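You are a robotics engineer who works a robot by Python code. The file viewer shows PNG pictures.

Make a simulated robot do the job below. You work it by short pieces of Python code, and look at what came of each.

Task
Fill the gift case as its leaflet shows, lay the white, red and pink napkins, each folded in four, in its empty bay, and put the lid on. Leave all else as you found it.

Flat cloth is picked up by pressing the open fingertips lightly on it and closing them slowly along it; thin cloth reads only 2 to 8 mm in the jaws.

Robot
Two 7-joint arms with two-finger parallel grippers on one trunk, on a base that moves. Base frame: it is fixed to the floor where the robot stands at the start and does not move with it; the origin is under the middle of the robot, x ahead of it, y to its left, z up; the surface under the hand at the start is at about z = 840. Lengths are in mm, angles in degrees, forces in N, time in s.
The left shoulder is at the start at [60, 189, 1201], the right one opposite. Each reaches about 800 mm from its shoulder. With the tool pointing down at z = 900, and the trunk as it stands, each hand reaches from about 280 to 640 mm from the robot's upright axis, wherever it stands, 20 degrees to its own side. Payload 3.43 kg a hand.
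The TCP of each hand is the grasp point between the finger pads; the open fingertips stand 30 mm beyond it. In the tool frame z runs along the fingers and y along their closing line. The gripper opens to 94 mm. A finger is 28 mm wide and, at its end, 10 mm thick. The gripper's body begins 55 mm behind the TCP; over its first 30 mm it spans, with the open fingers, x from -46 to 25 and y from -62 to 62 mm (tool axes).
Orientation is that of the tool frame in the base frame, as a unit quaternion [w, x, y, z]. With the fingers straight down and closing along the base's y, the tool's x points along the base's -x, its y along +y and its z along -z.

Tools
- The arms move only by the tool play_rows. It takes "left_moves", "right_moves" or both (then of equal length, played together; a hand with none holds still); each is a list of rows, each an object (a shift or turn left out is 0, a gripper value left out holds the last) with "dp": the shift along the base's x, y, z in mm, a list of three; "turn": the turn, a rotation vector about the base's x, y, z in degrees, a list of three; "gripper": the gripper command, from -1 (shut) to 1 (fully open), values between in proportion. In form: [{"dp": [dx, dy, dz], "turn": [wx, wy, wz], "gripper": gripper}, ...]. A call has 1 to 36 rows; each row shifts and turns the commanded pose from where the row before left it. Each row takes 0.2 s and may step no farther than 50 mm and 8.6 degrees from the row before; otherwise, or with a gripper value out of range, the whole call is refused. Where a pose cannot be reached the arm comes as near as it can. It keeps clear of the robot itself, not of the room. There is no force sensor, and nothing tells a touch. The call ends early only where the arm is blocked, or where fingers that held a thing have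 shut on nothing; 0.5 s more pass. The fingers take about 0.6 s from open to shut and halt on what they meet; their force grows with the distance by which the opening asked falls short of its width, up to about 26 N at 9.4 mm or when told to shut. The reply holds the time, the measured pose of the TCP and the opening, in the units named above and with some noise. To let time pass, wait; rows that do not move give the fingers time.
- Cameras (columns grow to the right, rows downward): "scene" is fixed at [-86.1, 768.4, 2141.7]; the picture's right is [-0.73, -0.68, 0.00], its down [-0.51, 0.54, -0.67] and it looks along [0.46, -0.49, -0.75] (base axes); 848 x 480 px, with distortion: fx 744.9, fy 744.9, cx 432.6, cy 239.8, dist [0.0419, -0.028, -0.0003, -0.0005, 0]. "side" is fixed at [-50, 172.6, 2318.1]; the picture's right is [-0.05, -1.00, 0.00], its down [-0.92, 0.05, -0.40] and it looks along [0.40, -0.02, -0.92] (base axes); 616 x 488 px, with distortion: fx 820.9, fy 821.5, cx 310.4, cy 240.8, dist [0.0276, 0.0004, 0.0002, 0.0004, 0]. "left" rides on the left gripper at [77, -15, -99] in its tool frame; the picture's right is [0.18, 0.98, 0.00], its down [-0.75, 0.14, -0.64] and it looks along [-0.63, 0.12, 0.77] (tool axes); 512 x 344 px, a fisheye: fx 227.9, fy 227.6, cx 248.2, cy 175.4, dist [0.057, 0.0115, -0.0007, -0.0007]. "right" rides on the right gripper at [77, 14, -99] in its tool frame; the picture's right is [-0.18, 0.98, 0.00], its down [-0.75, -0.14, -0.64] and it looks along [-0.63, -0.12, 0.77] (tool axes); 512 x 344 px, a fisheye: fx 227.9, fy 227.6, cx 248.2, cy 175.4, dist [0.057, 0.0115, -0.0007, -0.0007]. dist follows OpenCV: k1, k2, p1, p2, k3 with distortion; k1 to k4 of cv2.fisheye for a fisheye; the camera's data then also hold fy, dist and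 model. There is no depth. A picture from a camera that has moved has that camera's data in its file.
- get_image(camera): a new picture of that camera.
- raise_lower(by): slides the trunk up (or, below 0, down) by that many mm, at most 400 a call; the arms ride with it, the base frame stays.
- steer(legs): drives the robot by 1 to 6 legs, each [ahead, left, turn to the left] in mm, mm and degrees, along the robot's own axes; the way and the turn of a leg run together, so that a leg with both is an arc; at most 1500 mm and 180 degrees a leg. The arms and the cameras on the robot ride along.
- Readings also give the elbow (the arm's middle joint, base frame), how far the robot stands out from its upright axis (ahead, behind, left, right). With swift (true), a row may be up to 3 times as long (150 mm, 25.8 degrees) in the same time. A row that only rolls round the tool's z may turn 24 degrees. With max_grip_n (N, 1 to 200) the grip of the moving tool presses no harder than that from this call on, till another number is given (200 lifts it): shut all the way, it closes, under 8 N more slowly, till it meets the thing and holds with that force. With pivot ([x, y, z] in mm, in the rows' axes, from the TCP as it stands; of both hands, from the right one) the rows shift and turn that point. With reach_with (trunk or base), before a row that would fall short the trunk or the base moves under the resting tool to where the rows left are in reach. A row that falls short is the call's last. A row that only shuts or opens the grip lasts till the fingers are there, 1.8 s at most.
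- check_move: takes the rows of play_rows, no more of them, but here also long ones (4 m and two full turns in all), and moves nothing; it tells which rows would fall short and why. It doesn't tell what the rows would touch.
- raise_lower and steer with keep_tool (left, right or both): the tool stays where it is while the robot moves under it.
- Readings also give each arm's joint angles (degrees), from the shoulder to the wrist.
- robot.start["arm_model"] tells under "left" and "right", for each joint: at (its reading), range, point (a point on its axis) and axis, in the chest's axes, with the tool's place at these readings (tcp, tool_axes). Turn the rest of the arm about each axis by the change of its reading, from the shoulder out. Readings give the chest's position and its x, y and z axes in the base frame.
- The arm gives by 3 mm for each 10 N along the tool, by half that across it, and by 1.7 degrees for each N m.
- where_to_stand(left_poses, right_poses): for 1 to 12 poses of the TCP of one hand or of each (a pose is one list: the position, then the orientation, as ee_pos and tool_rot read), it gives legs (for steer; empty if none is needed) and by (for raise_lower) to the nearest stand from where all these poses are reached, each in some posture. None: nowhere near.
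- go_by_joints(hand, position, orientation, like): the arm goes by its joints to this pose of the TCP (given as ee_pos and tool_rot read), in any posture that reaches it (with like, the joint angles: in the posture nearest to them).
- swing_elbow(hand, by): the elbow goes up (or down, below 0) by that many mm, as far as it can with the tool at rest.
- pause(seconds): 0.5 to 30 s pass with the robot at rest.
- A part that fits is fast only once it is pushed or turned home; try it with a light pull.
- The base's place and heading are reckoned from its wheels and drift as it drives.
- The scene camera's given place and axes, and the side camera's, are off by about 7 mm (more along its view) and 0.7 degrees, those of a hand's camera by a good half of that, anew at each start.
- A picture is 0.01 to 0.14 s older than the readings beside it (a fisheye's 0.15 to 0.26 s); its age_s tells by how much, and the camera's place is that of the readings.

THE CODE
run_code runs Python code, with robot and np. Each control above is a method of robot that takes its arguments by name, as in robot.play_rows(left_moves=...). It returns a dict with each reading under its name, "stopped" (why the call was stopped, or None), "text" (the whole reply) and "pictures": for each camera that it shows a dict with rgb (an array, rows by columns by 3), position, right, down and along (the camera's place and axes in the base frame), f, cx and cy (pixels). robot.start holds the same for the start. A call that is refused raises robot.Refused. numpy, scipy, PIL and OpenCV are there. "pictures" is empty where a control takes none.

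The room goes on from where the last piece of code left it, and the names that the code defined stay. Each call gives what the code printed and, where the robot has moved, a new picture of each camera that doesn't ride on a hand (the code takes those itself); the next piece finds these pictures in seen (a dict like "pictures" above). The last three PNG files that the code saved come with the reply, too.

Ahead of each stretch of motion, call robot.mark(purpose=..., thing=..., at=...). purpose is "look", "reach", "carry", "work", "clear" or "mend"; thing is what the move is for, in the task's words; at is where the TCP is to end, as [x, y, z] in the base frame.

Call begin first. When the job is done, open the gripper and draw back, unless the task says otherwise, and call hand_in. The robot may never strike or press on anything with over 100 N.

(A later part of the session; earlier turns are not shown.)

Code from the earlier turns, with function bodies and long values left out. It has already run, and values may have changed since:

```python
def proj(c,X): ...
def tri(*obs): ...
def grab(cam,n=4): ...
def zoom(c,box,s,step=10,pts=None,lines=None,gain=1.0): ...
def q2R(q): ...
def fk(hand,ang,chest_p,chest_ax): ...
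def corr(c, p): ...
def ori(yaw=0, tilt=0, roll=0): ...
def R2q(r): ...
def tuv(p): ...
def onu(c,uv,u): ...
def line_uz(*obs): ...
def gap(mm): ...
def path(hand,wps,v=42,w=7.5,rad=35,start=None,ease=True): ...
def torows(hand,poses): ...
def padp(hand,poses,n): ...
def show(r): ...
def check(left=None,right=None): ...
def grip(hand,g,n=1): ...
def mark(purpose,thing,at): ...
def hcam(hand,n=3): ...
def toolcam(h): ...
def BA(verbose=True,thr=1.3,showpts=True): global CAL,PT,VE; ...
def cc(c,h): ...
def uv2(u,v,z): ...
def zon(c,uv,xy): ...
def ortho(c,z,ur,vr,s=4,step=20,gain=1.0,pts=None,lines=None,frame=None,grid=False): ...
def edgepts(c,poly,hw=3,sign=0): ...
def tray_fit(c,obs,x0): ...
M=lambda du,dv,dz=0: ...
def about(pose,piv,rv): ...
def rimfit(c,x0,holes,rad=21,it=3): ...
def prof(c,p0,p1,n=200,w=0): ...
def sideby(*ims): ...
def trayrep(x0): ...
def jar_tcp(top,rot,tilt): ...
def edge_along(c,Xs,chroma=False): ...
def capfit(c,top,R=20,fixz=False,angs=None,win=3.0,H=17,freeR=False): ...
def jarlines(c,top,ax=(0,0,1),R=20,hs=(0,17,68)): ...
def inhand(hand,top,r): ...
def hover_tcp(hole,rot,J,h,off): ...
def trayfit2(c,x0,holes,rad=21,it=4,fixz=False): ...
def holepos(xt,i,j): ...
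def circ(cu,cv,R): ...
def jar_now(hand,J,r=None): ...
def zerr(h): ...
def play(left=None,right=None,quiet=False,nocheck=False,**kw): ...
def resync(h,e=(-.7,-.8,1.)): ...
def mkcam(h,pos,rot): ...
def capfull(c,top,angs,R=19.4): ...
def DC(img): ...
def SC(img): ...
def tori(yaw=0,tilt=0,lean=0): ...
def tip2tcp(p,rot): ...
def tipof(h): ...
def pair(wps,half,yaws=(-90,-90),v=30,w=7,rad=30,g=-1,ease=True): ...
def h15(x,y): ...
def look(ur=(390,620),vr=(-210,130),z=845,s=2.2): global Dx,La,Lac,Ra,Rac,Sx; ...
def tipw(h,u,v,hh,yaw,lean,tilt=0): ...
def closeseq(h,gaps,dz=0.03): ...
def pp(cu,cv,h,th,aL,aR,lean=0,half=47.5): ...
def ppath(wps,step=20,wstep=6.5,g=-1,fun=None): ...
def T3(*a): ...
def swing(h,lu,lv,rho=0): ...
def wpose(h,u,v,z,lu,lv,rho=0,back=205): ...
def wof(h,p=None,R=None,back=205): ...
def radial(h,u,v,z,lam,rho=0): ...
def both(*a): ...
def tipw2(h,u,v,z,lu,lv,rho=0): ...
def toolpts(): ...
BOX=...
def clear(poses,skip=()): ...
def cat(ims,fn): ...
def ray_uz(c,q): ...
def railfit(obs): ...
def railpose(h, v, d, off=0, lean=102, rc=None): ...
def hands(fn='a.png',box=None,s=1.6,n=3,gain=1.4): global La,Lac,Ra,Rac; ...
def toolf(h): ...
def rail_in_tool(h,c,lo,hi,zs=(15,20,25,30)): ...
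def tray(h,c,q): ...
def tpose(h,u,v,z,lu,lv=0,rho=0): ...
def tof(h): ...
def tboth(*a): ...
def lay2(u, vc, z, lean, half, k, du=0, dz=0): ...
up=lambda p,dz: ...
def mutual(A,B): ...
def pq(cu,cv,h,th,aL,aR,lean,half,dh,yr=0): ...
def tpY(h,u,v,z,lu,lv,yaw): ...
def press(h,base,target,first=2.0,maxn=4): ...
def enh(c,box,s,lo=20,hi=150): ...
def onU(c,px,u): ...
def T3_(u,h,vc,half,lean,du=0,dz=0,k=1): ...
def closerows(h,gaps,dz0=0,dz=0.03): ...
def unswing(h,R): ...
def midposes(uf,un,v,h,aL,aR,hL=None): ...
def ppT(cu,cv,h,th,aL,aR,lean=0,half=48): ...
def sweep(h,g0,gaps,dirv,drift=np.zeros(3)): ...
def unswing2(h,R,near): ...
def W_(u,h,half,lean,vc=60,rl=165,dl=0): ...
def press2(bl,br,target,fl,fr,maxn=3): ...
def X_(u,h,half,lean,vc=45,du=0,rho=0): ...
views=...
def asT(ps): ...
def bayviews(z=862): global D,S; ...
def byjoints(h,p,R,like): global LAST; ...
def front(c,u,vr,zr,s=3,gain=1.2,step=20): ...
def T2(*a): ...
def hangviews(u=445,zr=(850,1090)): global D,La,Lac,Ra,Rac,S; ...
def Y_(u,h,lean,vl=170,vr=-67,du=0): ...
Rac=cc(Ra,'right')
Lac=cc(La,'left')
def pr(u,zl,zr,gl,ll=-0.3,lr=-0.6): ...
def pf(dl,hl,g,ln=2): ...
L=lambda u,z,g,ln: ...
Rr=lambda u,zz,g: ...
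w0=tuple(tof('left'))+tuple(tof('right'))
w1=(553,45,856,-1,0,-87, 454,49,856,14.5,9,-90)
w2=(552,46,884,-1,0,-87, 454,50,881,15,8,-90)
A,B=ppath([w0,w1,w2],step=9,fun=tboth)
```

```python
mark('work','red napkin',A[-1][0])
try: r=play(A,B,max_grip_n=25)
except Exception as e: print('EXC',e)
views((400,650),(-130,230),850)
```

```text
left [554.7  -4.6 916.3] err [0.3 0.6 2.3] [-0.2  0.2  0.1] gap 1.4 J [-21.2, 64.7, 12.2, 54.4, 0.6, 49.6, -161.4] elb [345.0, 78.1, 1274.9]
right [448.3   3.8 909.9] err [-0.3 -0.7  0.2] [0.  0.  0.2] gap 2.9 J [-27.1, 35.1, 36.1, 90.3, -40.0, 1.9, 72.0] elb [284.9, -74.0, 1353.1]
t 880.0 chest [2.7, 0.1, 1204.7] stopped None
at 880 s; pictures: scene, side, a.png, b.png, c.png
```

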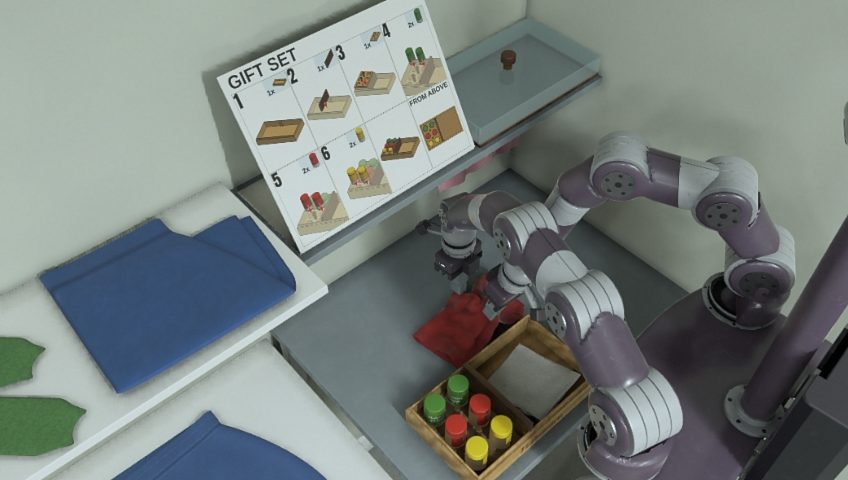

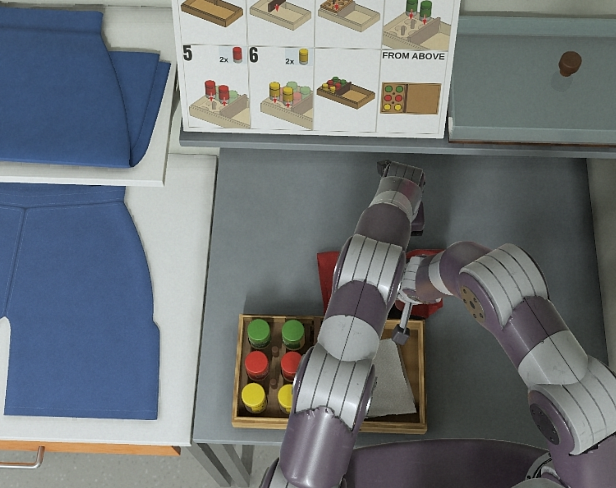

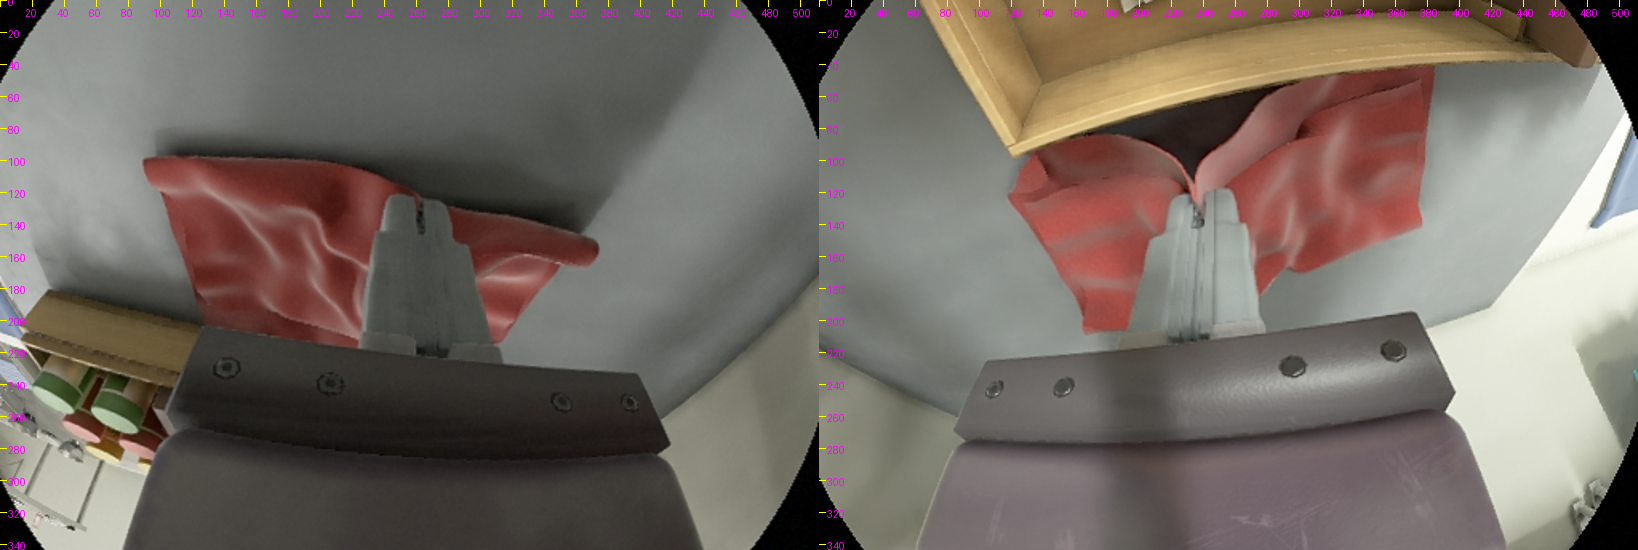

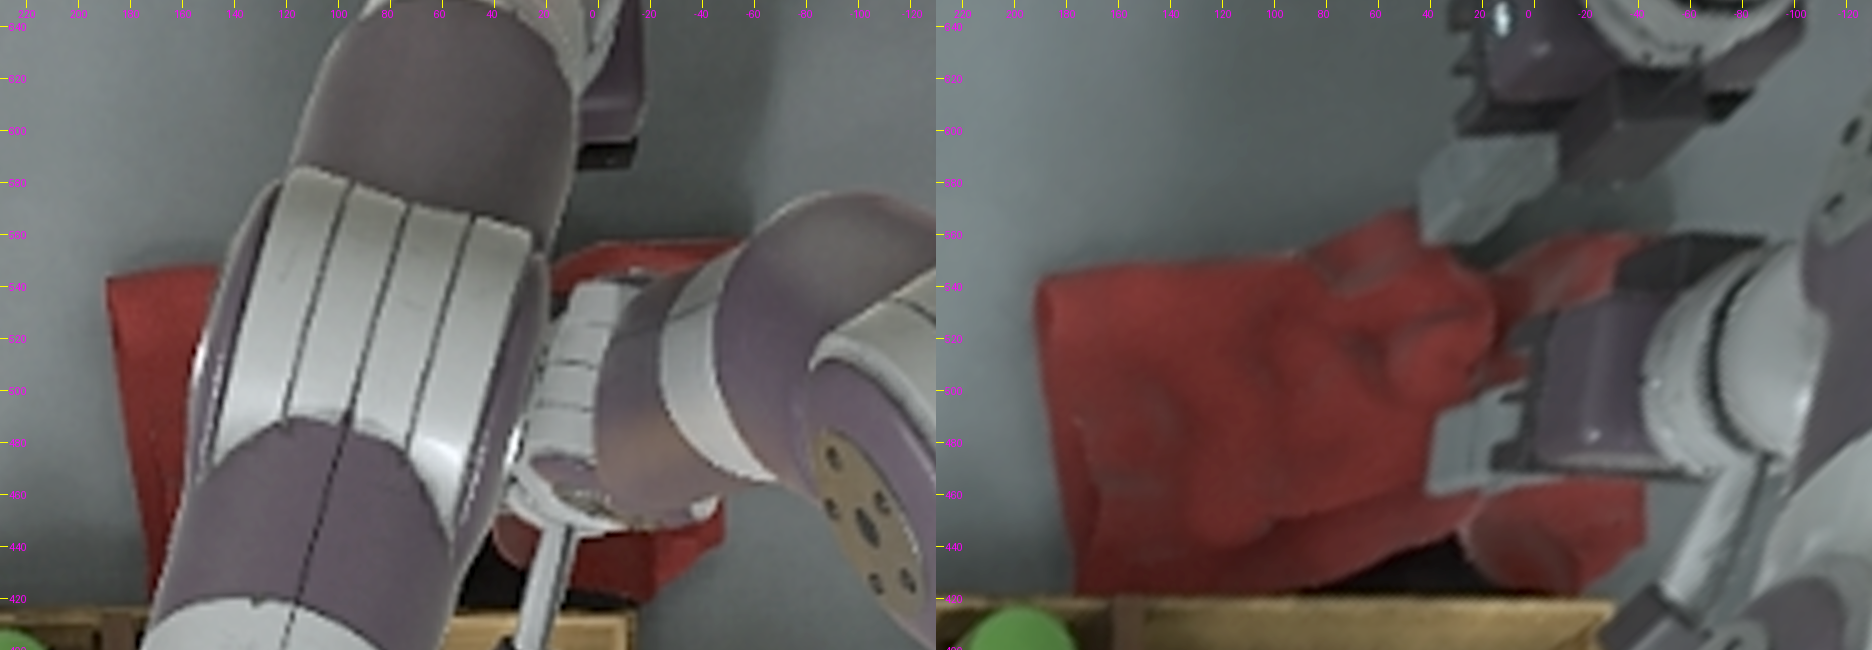

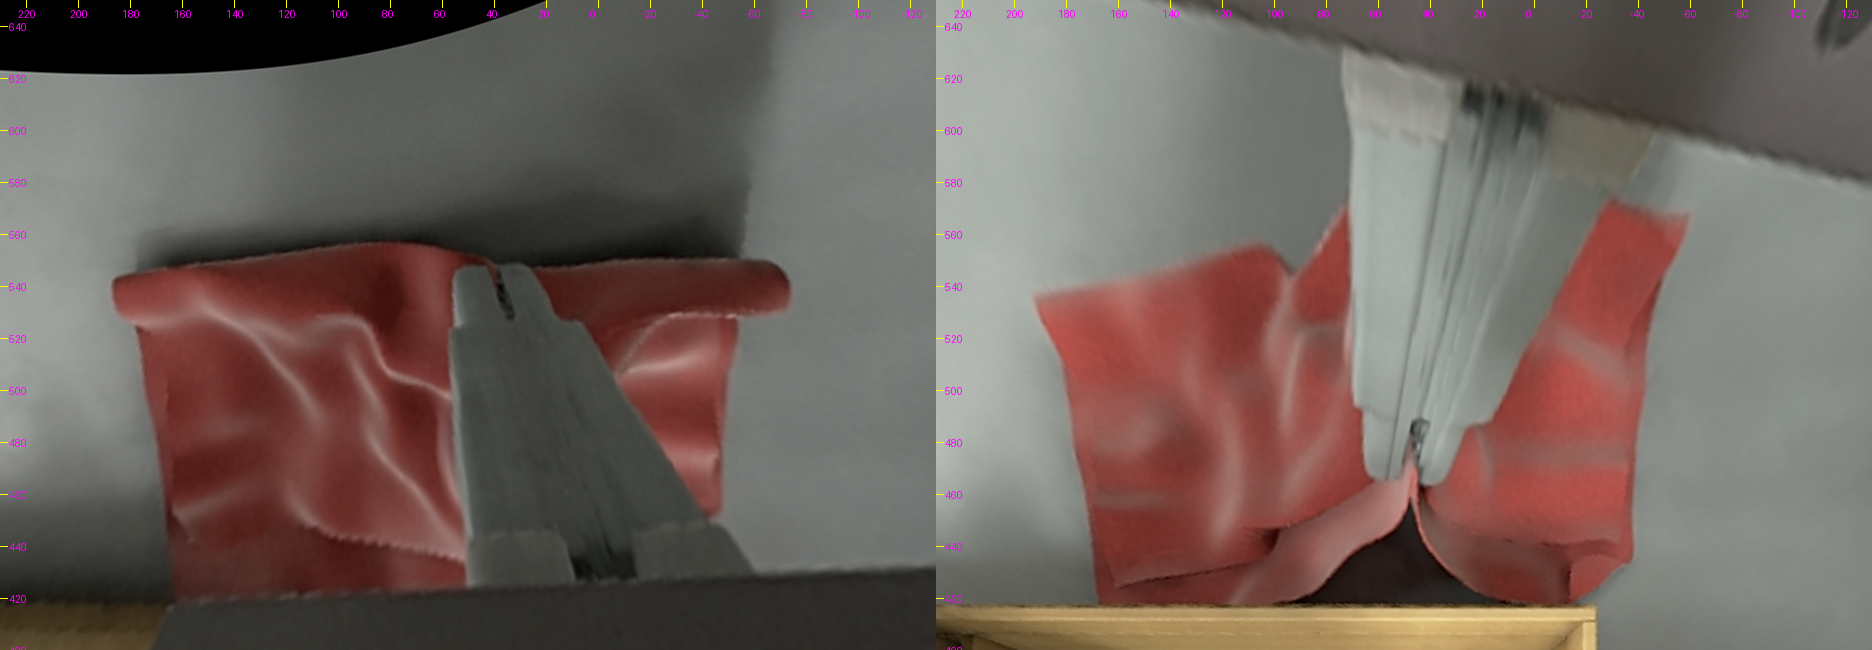

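```python
S=SC(grab('scene',10)); La=grab('left',8); Lac=cc(La,'left')
cat([zoom(S,(425,255,505,335),10,step=10,gain=1.5),zoom(Lac,(215,85,315,185),8,step=10,gain=1.7)],'a.png')
print(proj(S,[tpose('left',552,46,884+2.3,-1,0,-87)[0]+np.array([0,0,-30])]))
```

```text
[459.2 285.9]
at 880 s; pictures: a.png
```

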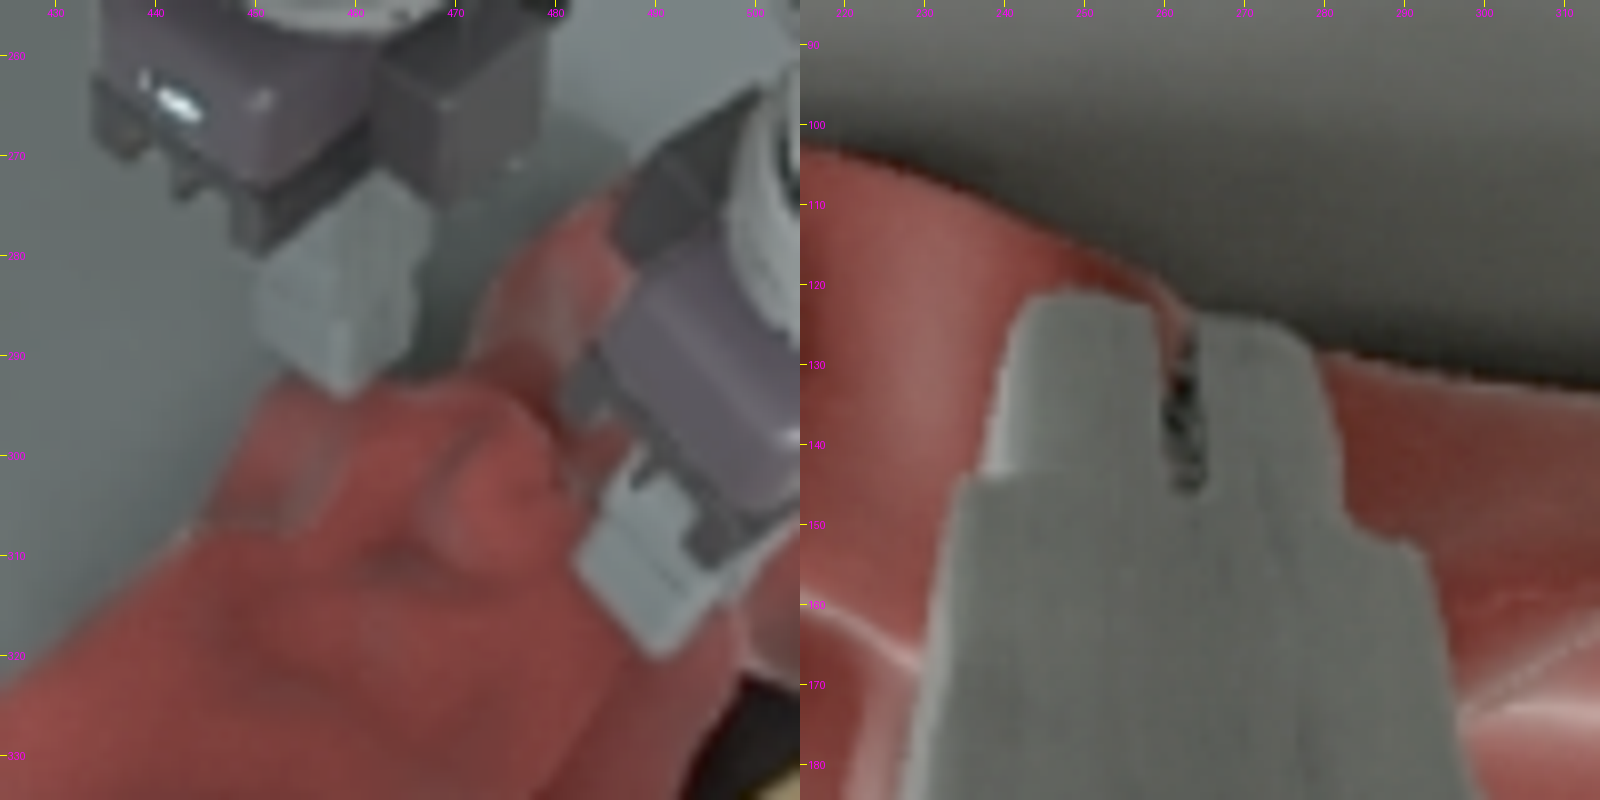

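```python
w0=tuple(tof('left'))+tuple(tof('right'))
def adj(t,lv=0): t=list(t); t[10]+=lv; return tuple(t)
wps=[w0,adj(asT(ppT(497,55,75,10,-1,15,6,49)),5),adj(asT(ppT(488,58,110,25,-1,13,14,48.5)),3),asT(ppT(475,66,142,52,-1,13,14,48)),asT(ppT(452,88,165,90,-1,12,11,48))]
A,B=ppath(wps,step=16,wstep=6,fun=tboth)
print(len(A),mutual(A,B),clear(A),clear(B),check(A,B)[:400])
```

```text
20 [34, 35, 35, 35, 32, 29, 28, 27, 26, 26, 26, 27, 27, 26, 25, 23, 22, 21, 21, 21] {'shelf': (15, 4), 'leaflet': (29, 5), 'wshelf': (188, 19), 'wall': (325, 0), 'case': (112, 13), 'jars': (101, 19), 'table': (48, 0)} {'shelf': (90, 19), 'leaflet': (93, 19), 'wshelf': (348, 4), 'wall': (248, 14), 'case': (28, 2), 'jars': (94, 0), 'table': (38, 0)} every row is in reach
at 880 s; pictures: scene, side
```

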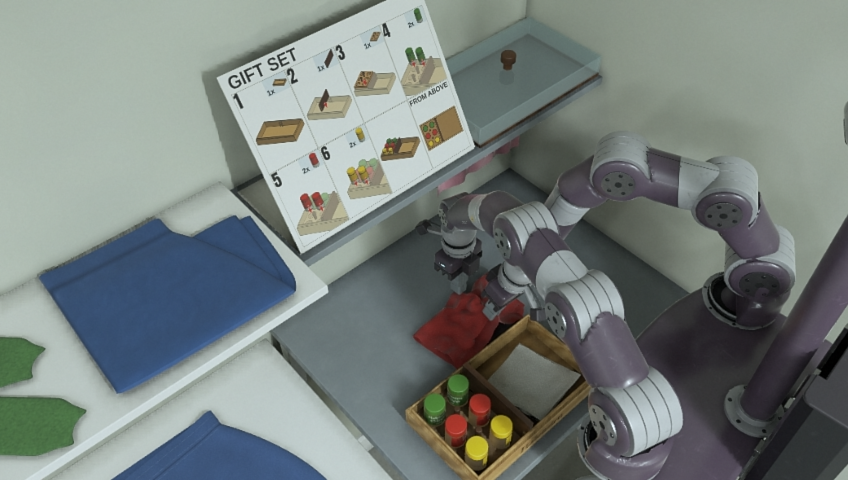

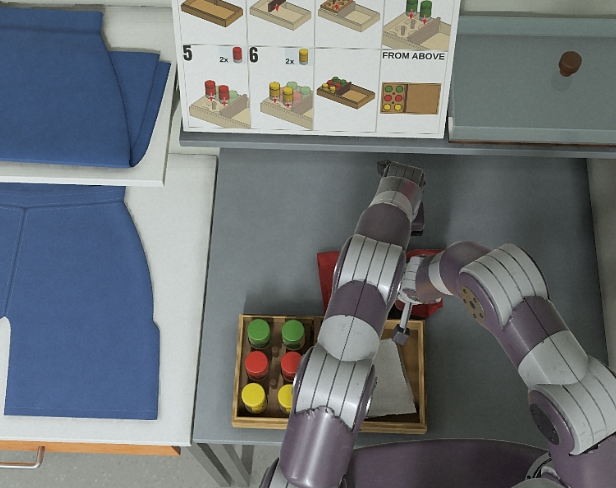

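```python
wps=[w0,adj(asT(ppT(497,53,66,7,-1,15,7,49)),6),adj(asT(ppT(486,58,106,25,-1,13,16,48.5)),3),asT(ppT(474,66,142,52,-1,13.5,14,48)),asT(ppT(452,88,165,90,-1,13.5,11,48))]
A,B=ppath(wps,step=16,wstep=6,fun=tboth)
cA,cB=clear(A),clear(B); t=check(A,B)
print(len(A),mutual(A,B),cA,cB,t[:400])
assert cA['shelf'][0]>=22 and cB['case'][0]>=15 and min(mutual(A,B))>=20
mark('carry','red napkin',A[-1][0])
try: r=play(A,B,max_grip_n=25)
except Exception as e: print('EXC',e)
S=SC(grab('scene',6)); D=DC(grab('side',6)); hands('a.png')
cat([front(S,447,(-30,210),(830,1050)),zoom(S,(420,230,560,390),4.2,step=20,gain=1.3)],'b.png')
```

```text
20 [34, 35, 35, 33, 30, 28, 27, 26, 26, 26, 27, 27, 27, 27, 26, 25, 24, 23, 23, 23] {'shelf': (27, 3), 'leaflet': (39, 4), 'wshelf': (188, 19), 'wall': (325, 0), 'case': (112, 12), 'jars': (101, 19), 'table': (48, 0)} {'shelf': (90, 19), 'leaflet': (93, 19), 'wshelf': (353, 4), 'wall': (247, 14), 'case': (26, 2), 'jars': (94, 0), 'table': (38, 0)} every row is in reach
left [ 457.8   94.8 1040.3] err [-0.2  0.2  2.4] [-0.   0.3 -0.1] gap 1.4 J [-13.6, 20.0, 22.0, 103.3, -1.4, 23.9, -80.6] elb [241.1, 144.9, 1444.9]
right [ 446.1   -4.5 1033.4] err [-0.8 -0.2 -0.2] [ 0.1  0.  -0. ] gap 2.9 J [-22.2, 38.1, -8.9, 121.3, -152.1, -15.3, 90.2] elb [250.2, -110.8, 1447.9]
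t 885.1 chest [2.0, 0.3, 1201.1] stopped None
at 886 s; pictures: scene, side, a.png, b.png
```

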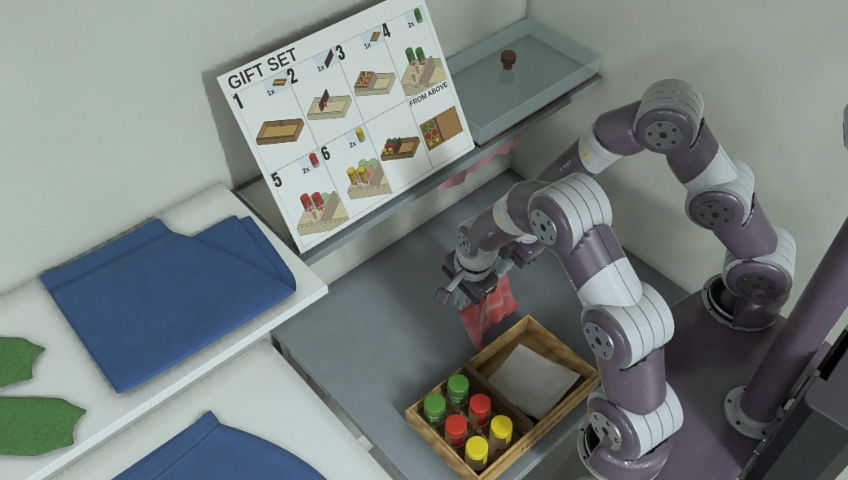

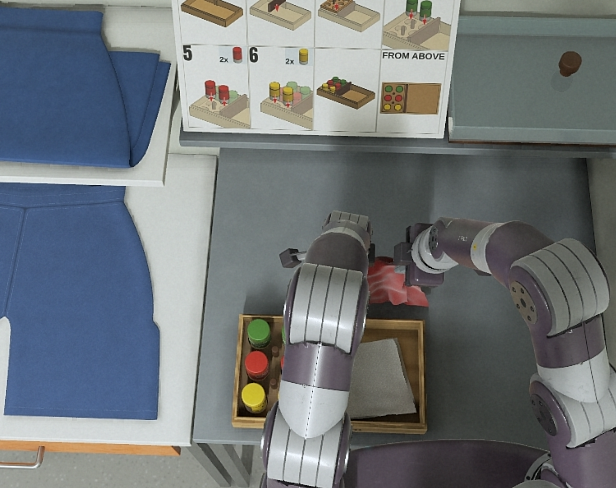

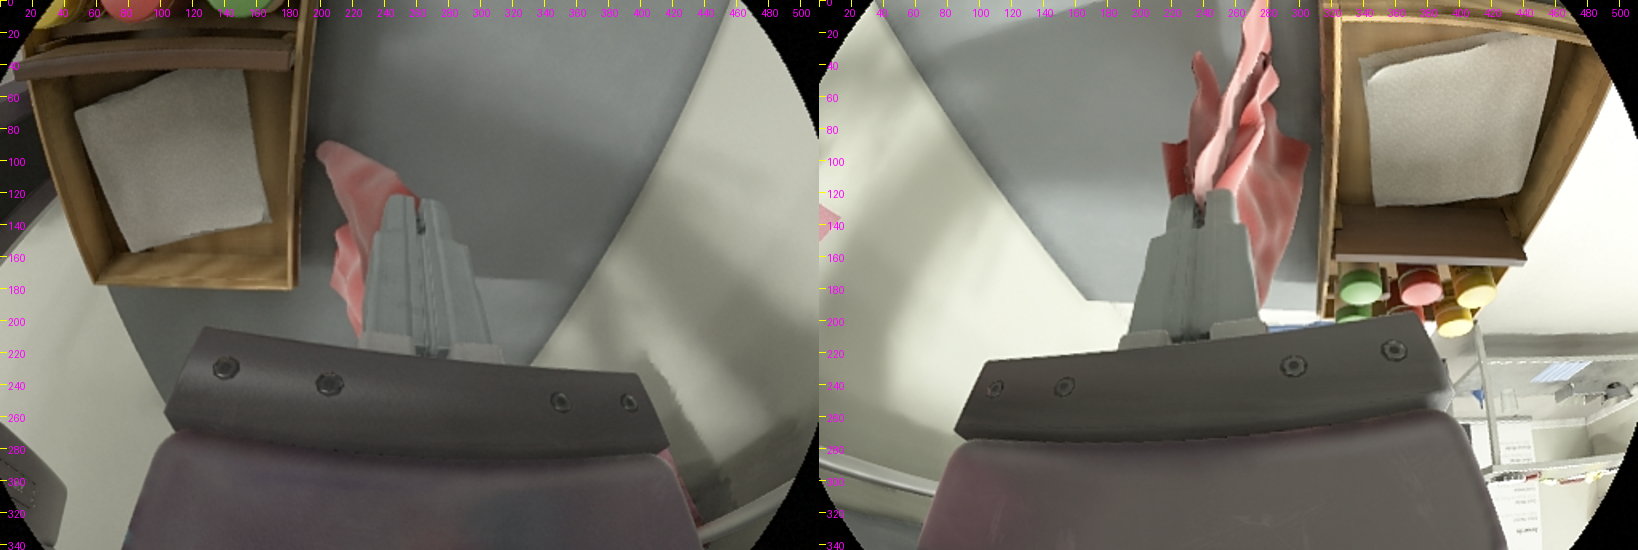

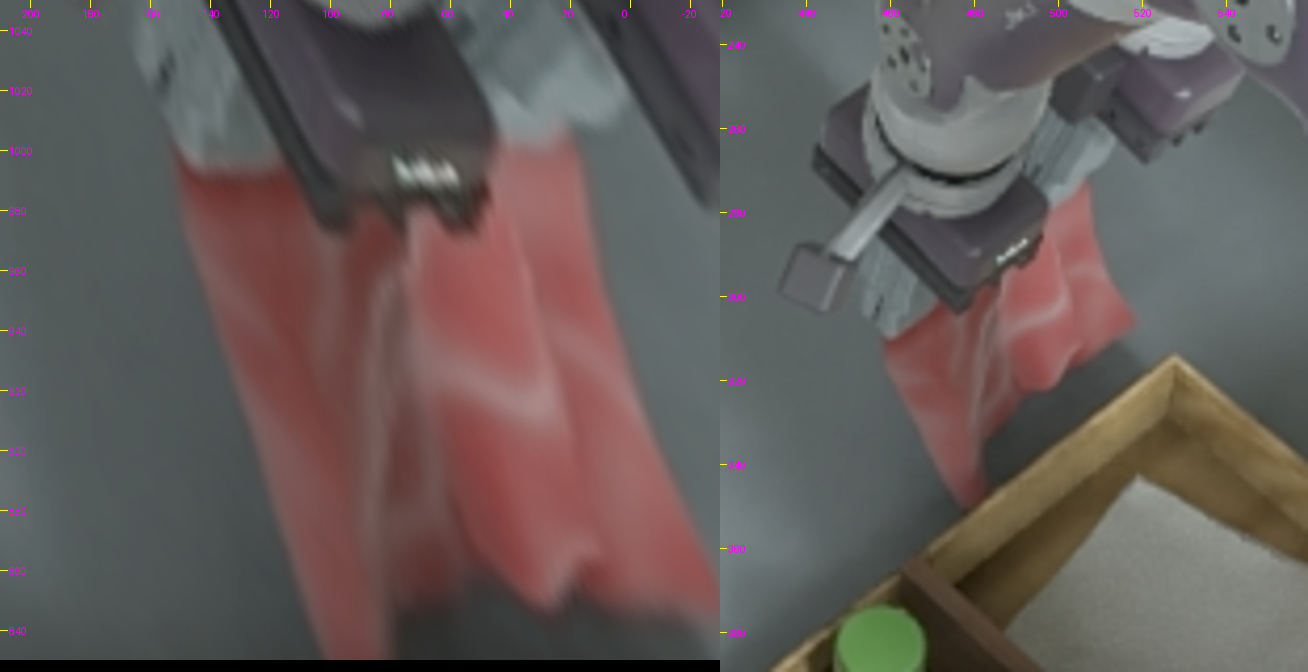

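```python
cat([zoom(D,(355,235,445,320),9,step=10,gain=1.3),zoom(Rac,(190,0,330,170),4.5,step=10,gain=1.1)],'a.png')
for nm,a in {'nearfold':[(Lac,(200,91)),(S,(480,351))],'nearfold2':[(Lac,(200,91)),(Rac,(305,89))],'A':[(S,(519,306.5)),(D,(428,306))]}.items():
    r=tri(*a); print(nm, tuv(r[0]).round(0), r[1].round(1))
```

```text
nearfold [421. 107. 847.] [2.6 2.6]
nearfold2 [414. 108. 855.] [5.7 5.7]
A [435. -19. 869.] [0.5 0.5]
at 886 s; pictures: a.png
```

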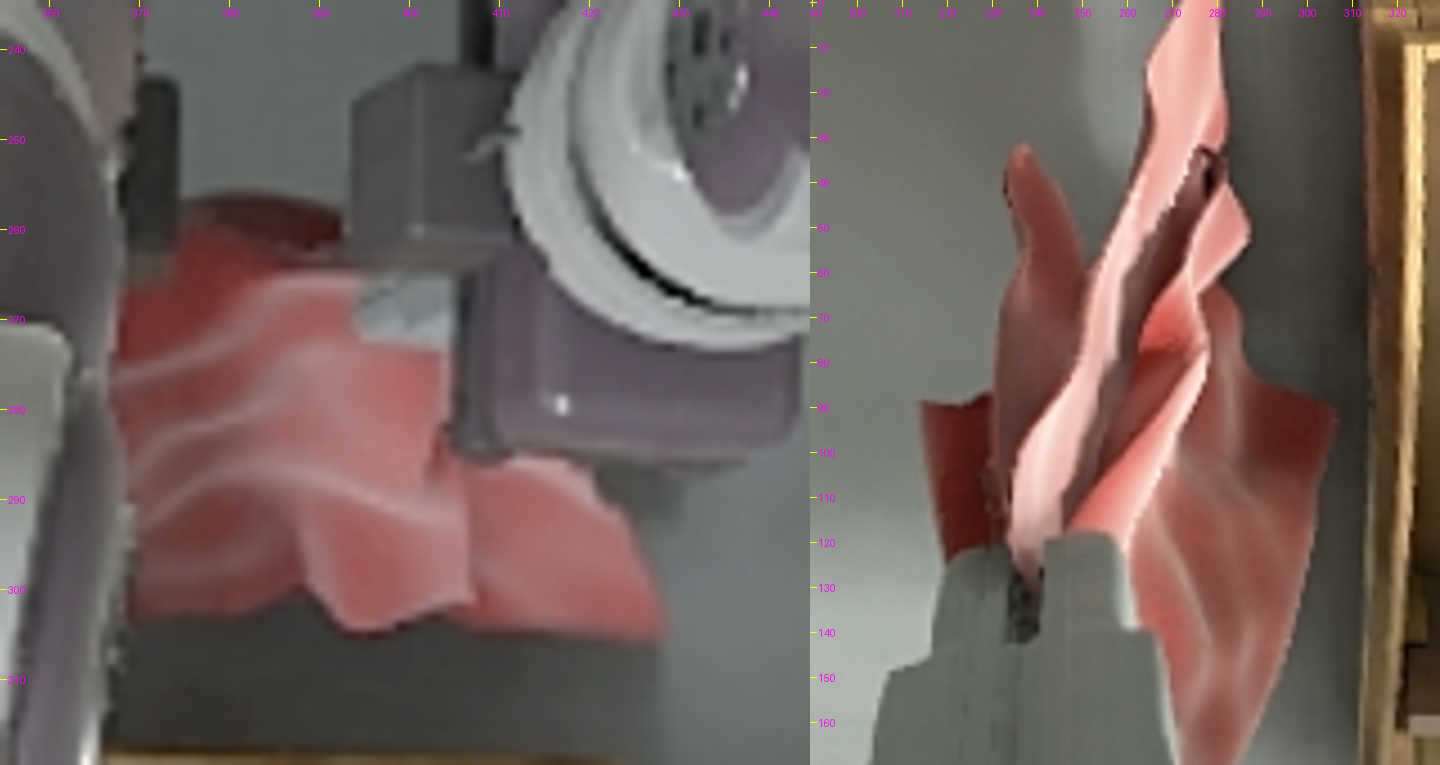

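```python
def B_(cu,cv,h,lean,dh=0,du=0,half=48):
    t=list(asT(ppT(cu,cv,h,90,-1,13.5,lean,half))); t[2]+=dh/2; t[8]-=dh/2; t[0]+=du/2; t[6]-=du/2; return tuple(t)
w0=tuple(tof('left'))+tuple(tof('right'))
wps=[w0,B_(410,100,156,10,11,-2),B_(352,105,120,9,9,-6),B_(303,105,87,7,7,-8),B_(274,104,66,5,5,-9)]
A,B=ppath(wps,step=17,wstep=6,fun=tboth)
cA,cB=clear(A),clear(B); t=check(A,B)
print(len(A),mutual(A,B),cA,cB,t[:400])
wps2=[wps[-1],B_(257,104,47,3,3,-10),B_(251,103,34,1,1,-10)]
A2,B2=ppath(wps2,step=10,wstep=6,fun=tboth)
print(mutual(A2,B2),clear(A2),clear(B2),check(A+A2,B+B2)[:400]); print(BOX)
```

```text
15 [23, 23, 23, 24, 24, 24, 24, 23, 23, 23, 23, 23, 23, 23, 23] {'shelf': (92, 0), 'leaflet': (95, 0), 'wshelf': (184, 1), 'wall': (433, 0), 'case': (17, 14), 'jars': (12, 13), 'table': (70, 14)} {'shelf': (95, 0), 'leaflet': (98, 0), 'wshelf': (347, 2), 'wall': (260, 0), 'case': (5, 14), 'jars': (104, 12), 'table': (58, 14)} every row is in reach
[24, 24, 24, 24, 24, 24] {'shelf': (259, 0), 'leaflet': (261, 0), 'wshelf': (288, 0), 'wall': (446, 5), 'case': (0, 3), 'jars': (12, 3), 'table': (37, 5)} {'shelf': (254, 0), 'leaflet': (258, 0), 'wshelf': (406, 0), 'wall': (273, 4), 'case': (0, 1), 'jars': (104, 0), 'table': (30, 5)} every row is in reach
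{'shelf': ((548, 776), (-345, 400), (1228, 1243)), 'leaflet': ((548, 776), (-5, 395), (1243, 1560)), 'wshelf': ((465, 800), (400, 900), (1245, 1275)), 'wall': ((-200, 800), (-900, -341), (0, 3000)), 'case': ((207, 407), (-10, 328), (840, 893)), 'jars': ((225, 390), (178, 310), (840, 916)), 'table': ((180, 776), (-345, 395), (700, 840))}
at 886 s; pictures: scene, side
```

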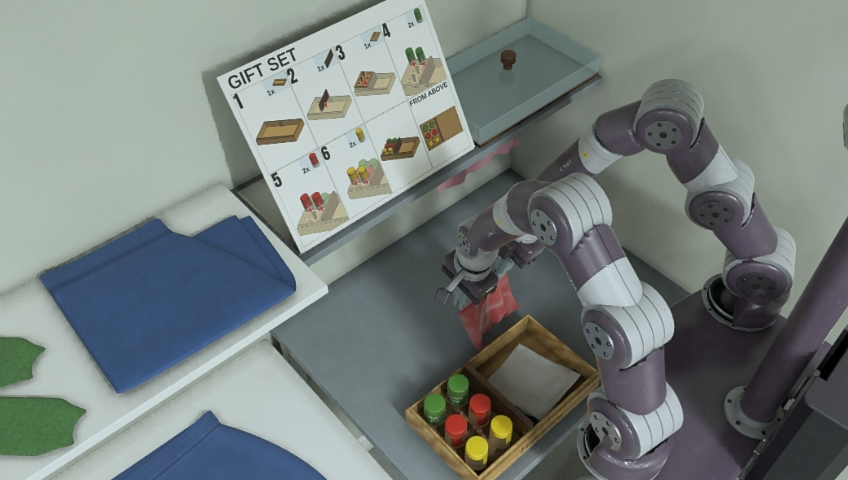

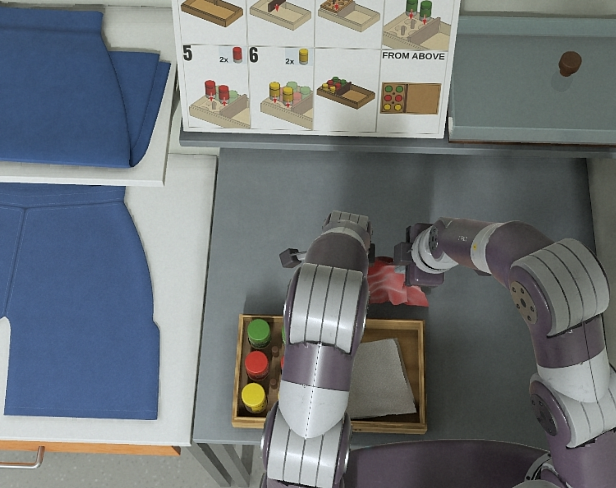

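```python
wps=[w0,B_(410,99,156,10,11,-2),B_(352,103,120,9,9,-6),B_(303,102,87,7,7,-8),B_(274,101,66,5,5,-9)]
A,B=ppath(wps,step=17,wstep=6,fun=tboth)
mark('carry','red napkin',tboth(*B_(251,101,34,1,1,-10))[0][0])
try: r=play(A,B,max_grip_n=25)
except Exception as e: print('EXC',e)
bayviews(865)
```

```text
left [281.  124.6 944.4] err [0.4 0.5 2.5] [ 0.1 -0.2  0.1] gap 1.4 J [-16.4, -1.5, 58.2, 117.2, -6.8, 0.9, -72.1] elb [201.0, 146.9, 1414.0]
right [277.8  24.  933. ] err [-0.6 -0.4  0.4] [-0.1 -0.1 -0.1] gap 2.9 J [-40.5, 3.7, 61.7, 103.2, -72.8, -6.0, 28.7] elb [188.0, -79.2, 1390.1]
t 889.6 chest [0.7, 0.2, 1197.0] stopped None
at 890 s; pictures: scene, side, a.png, b.png, c.png
```

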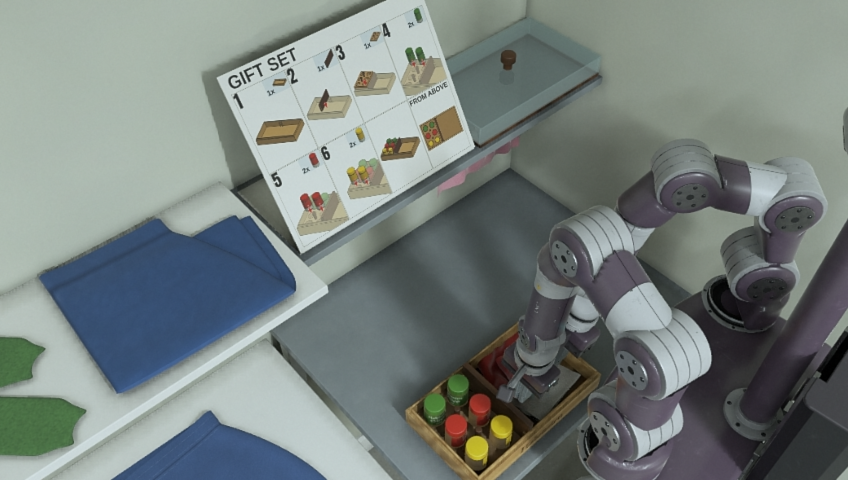

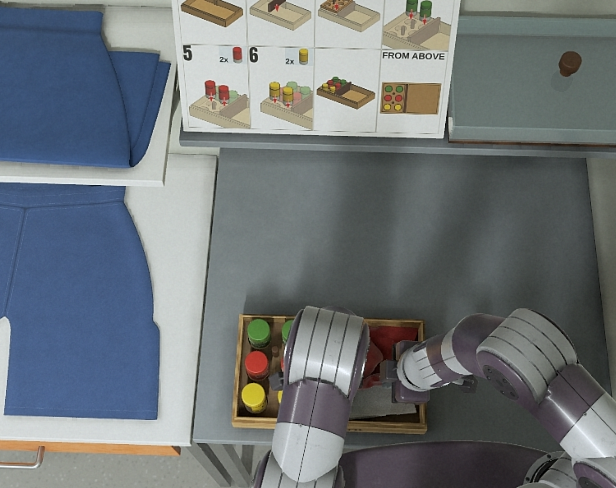

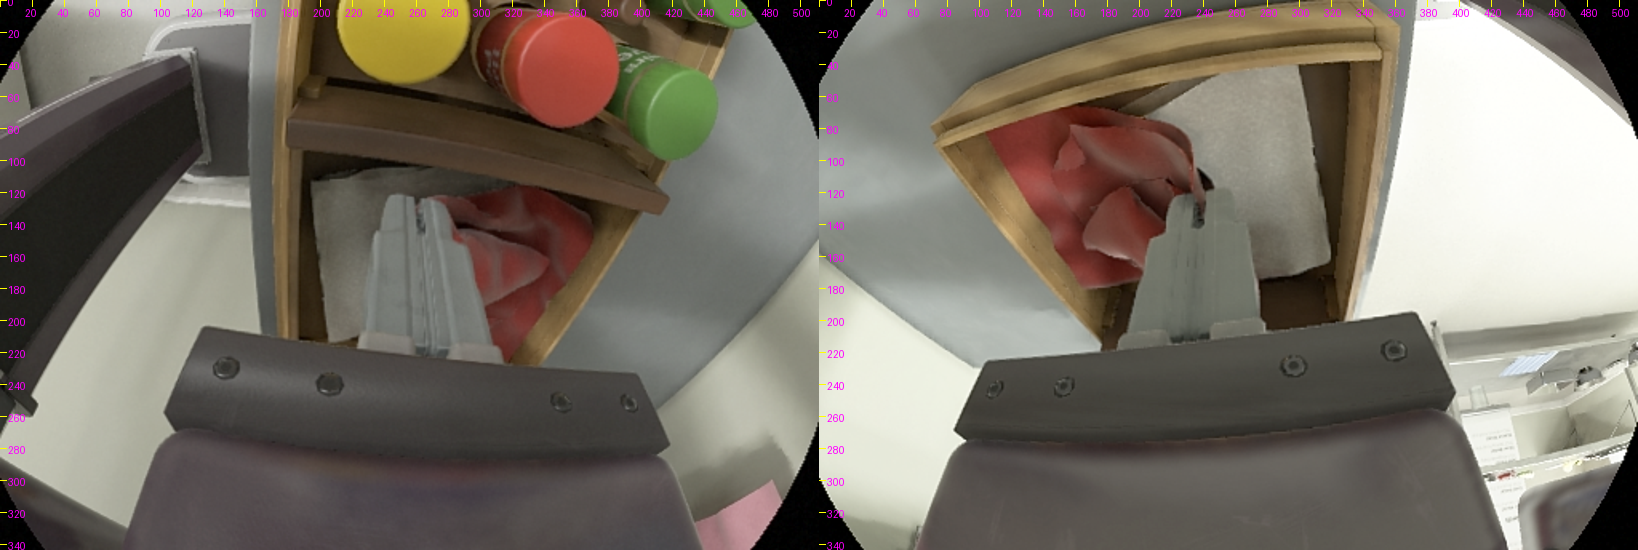

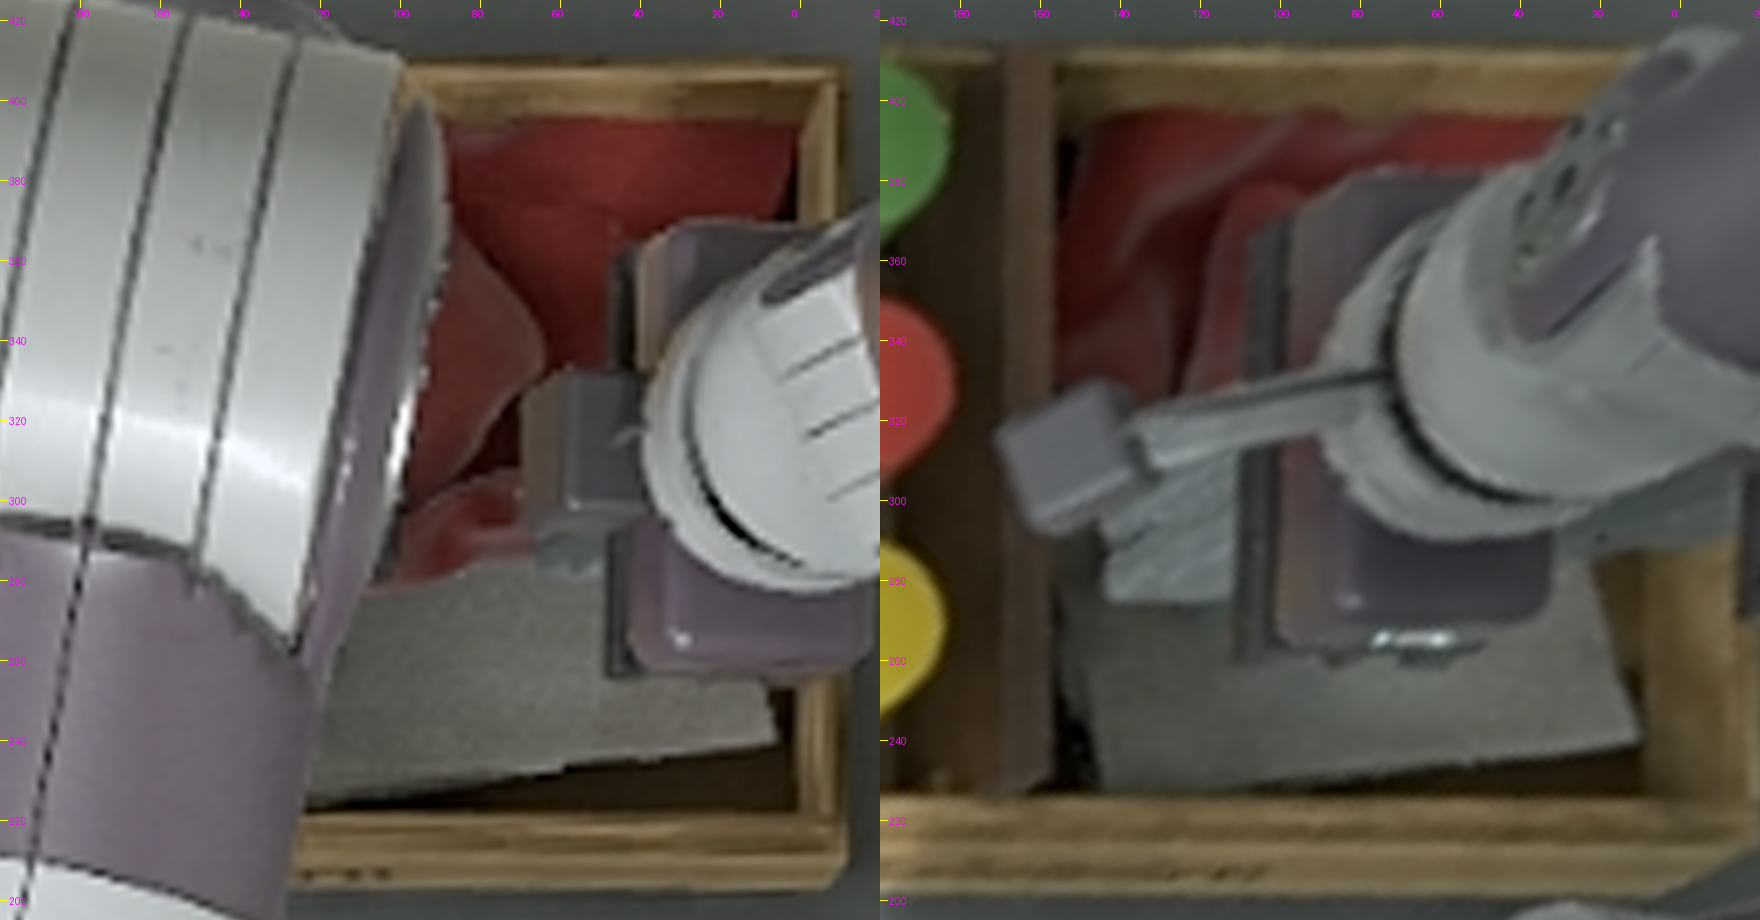

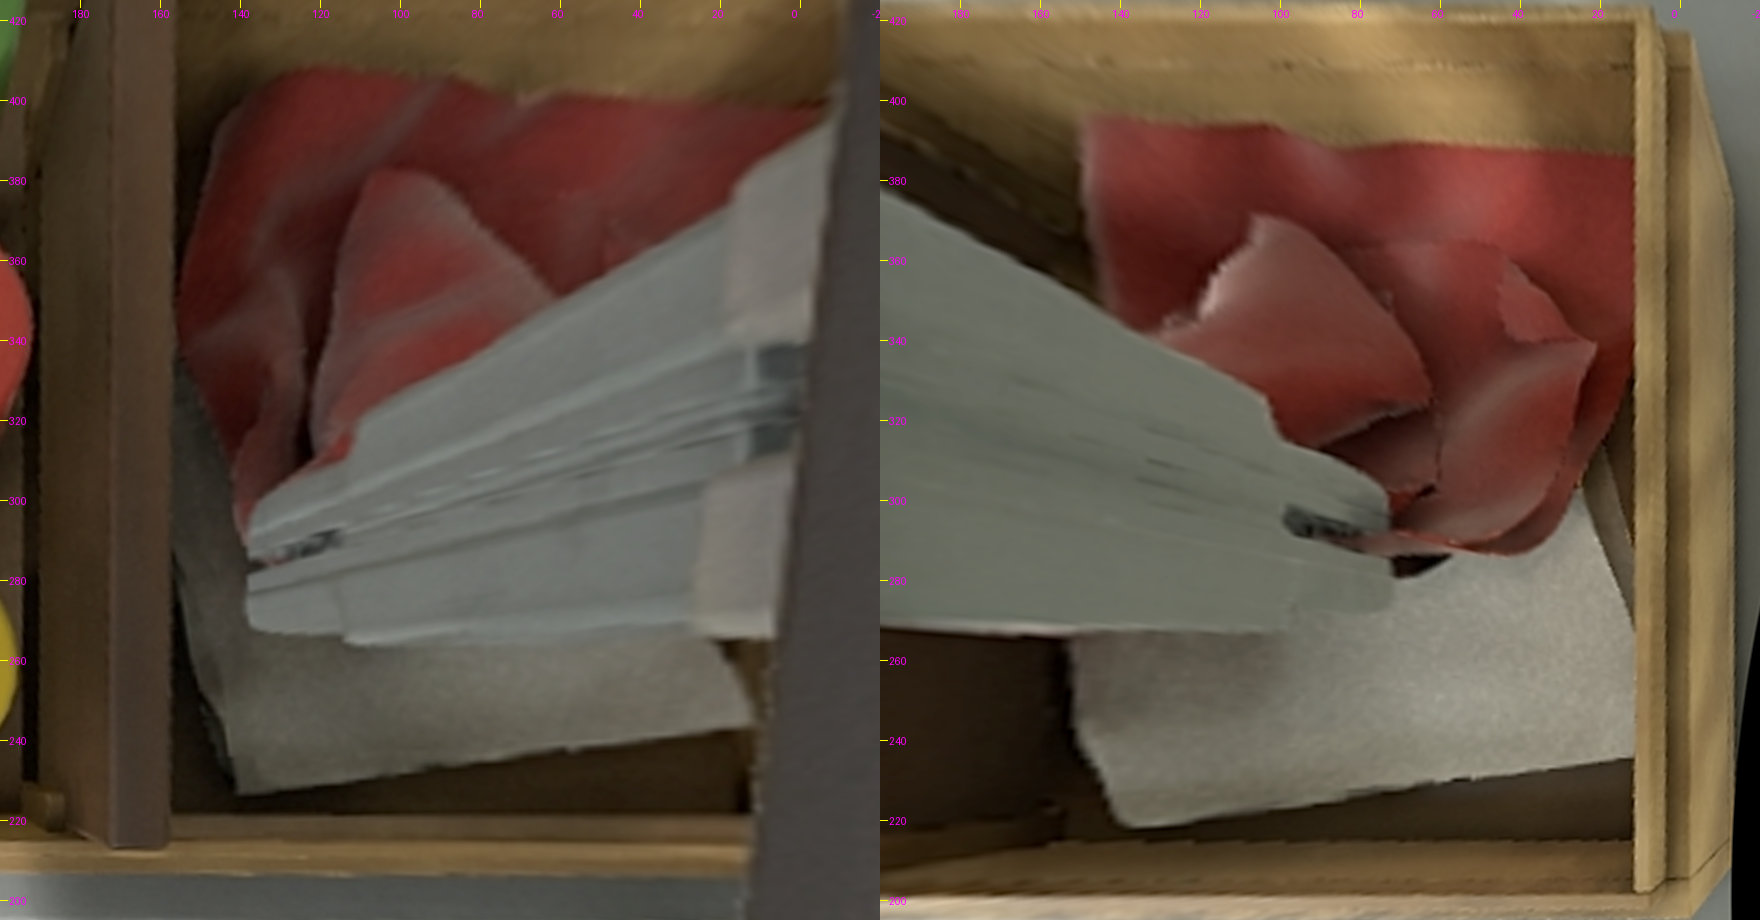

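```python
w0=tuple(tof('left'))+tuple(tof('right'))
wps2=[w0,B_(254,102,50,3,3,-6,49),B_(243,102,33,0,1,-4,49)]
A2,B2=ppath(wps2,step=10,wstep=6,fun=tboth)
print(mutual(A2,B2),check(A2,B2)[:400])
try: r=play(A2,B2,max_grip_n=25)
except Exception as e: print('EXC',e)
bayviews(865)
```

```text
[24, 24, 25, 25, 25, 25, 25] every row is in reach
left [256.4 128.6 909.3] err [1.4 0.1 2.3] [-0.1  0.1 -0.1] gap 1.4 J [-16.1, 10.0, 56.6, 117.1, -15.6, -4.0, -63.7] elb [240.0, 136.8, 1386.9]
right [246.7  26.6 902.5] err [-0.9 -0.6  0.8] [-0.  -0.3 -0.3] gap 2.9 J [-43.0, 5.9, 68.7, 98.3, -69.6, -9.2, 28.6] elb [191.1, -67.0, 1366.0]
t 891.4 chest [0.8, 0.4, 1199.2] stopped None
at 891 s; pictures: scene, side, a.png, b.png, c.png
```

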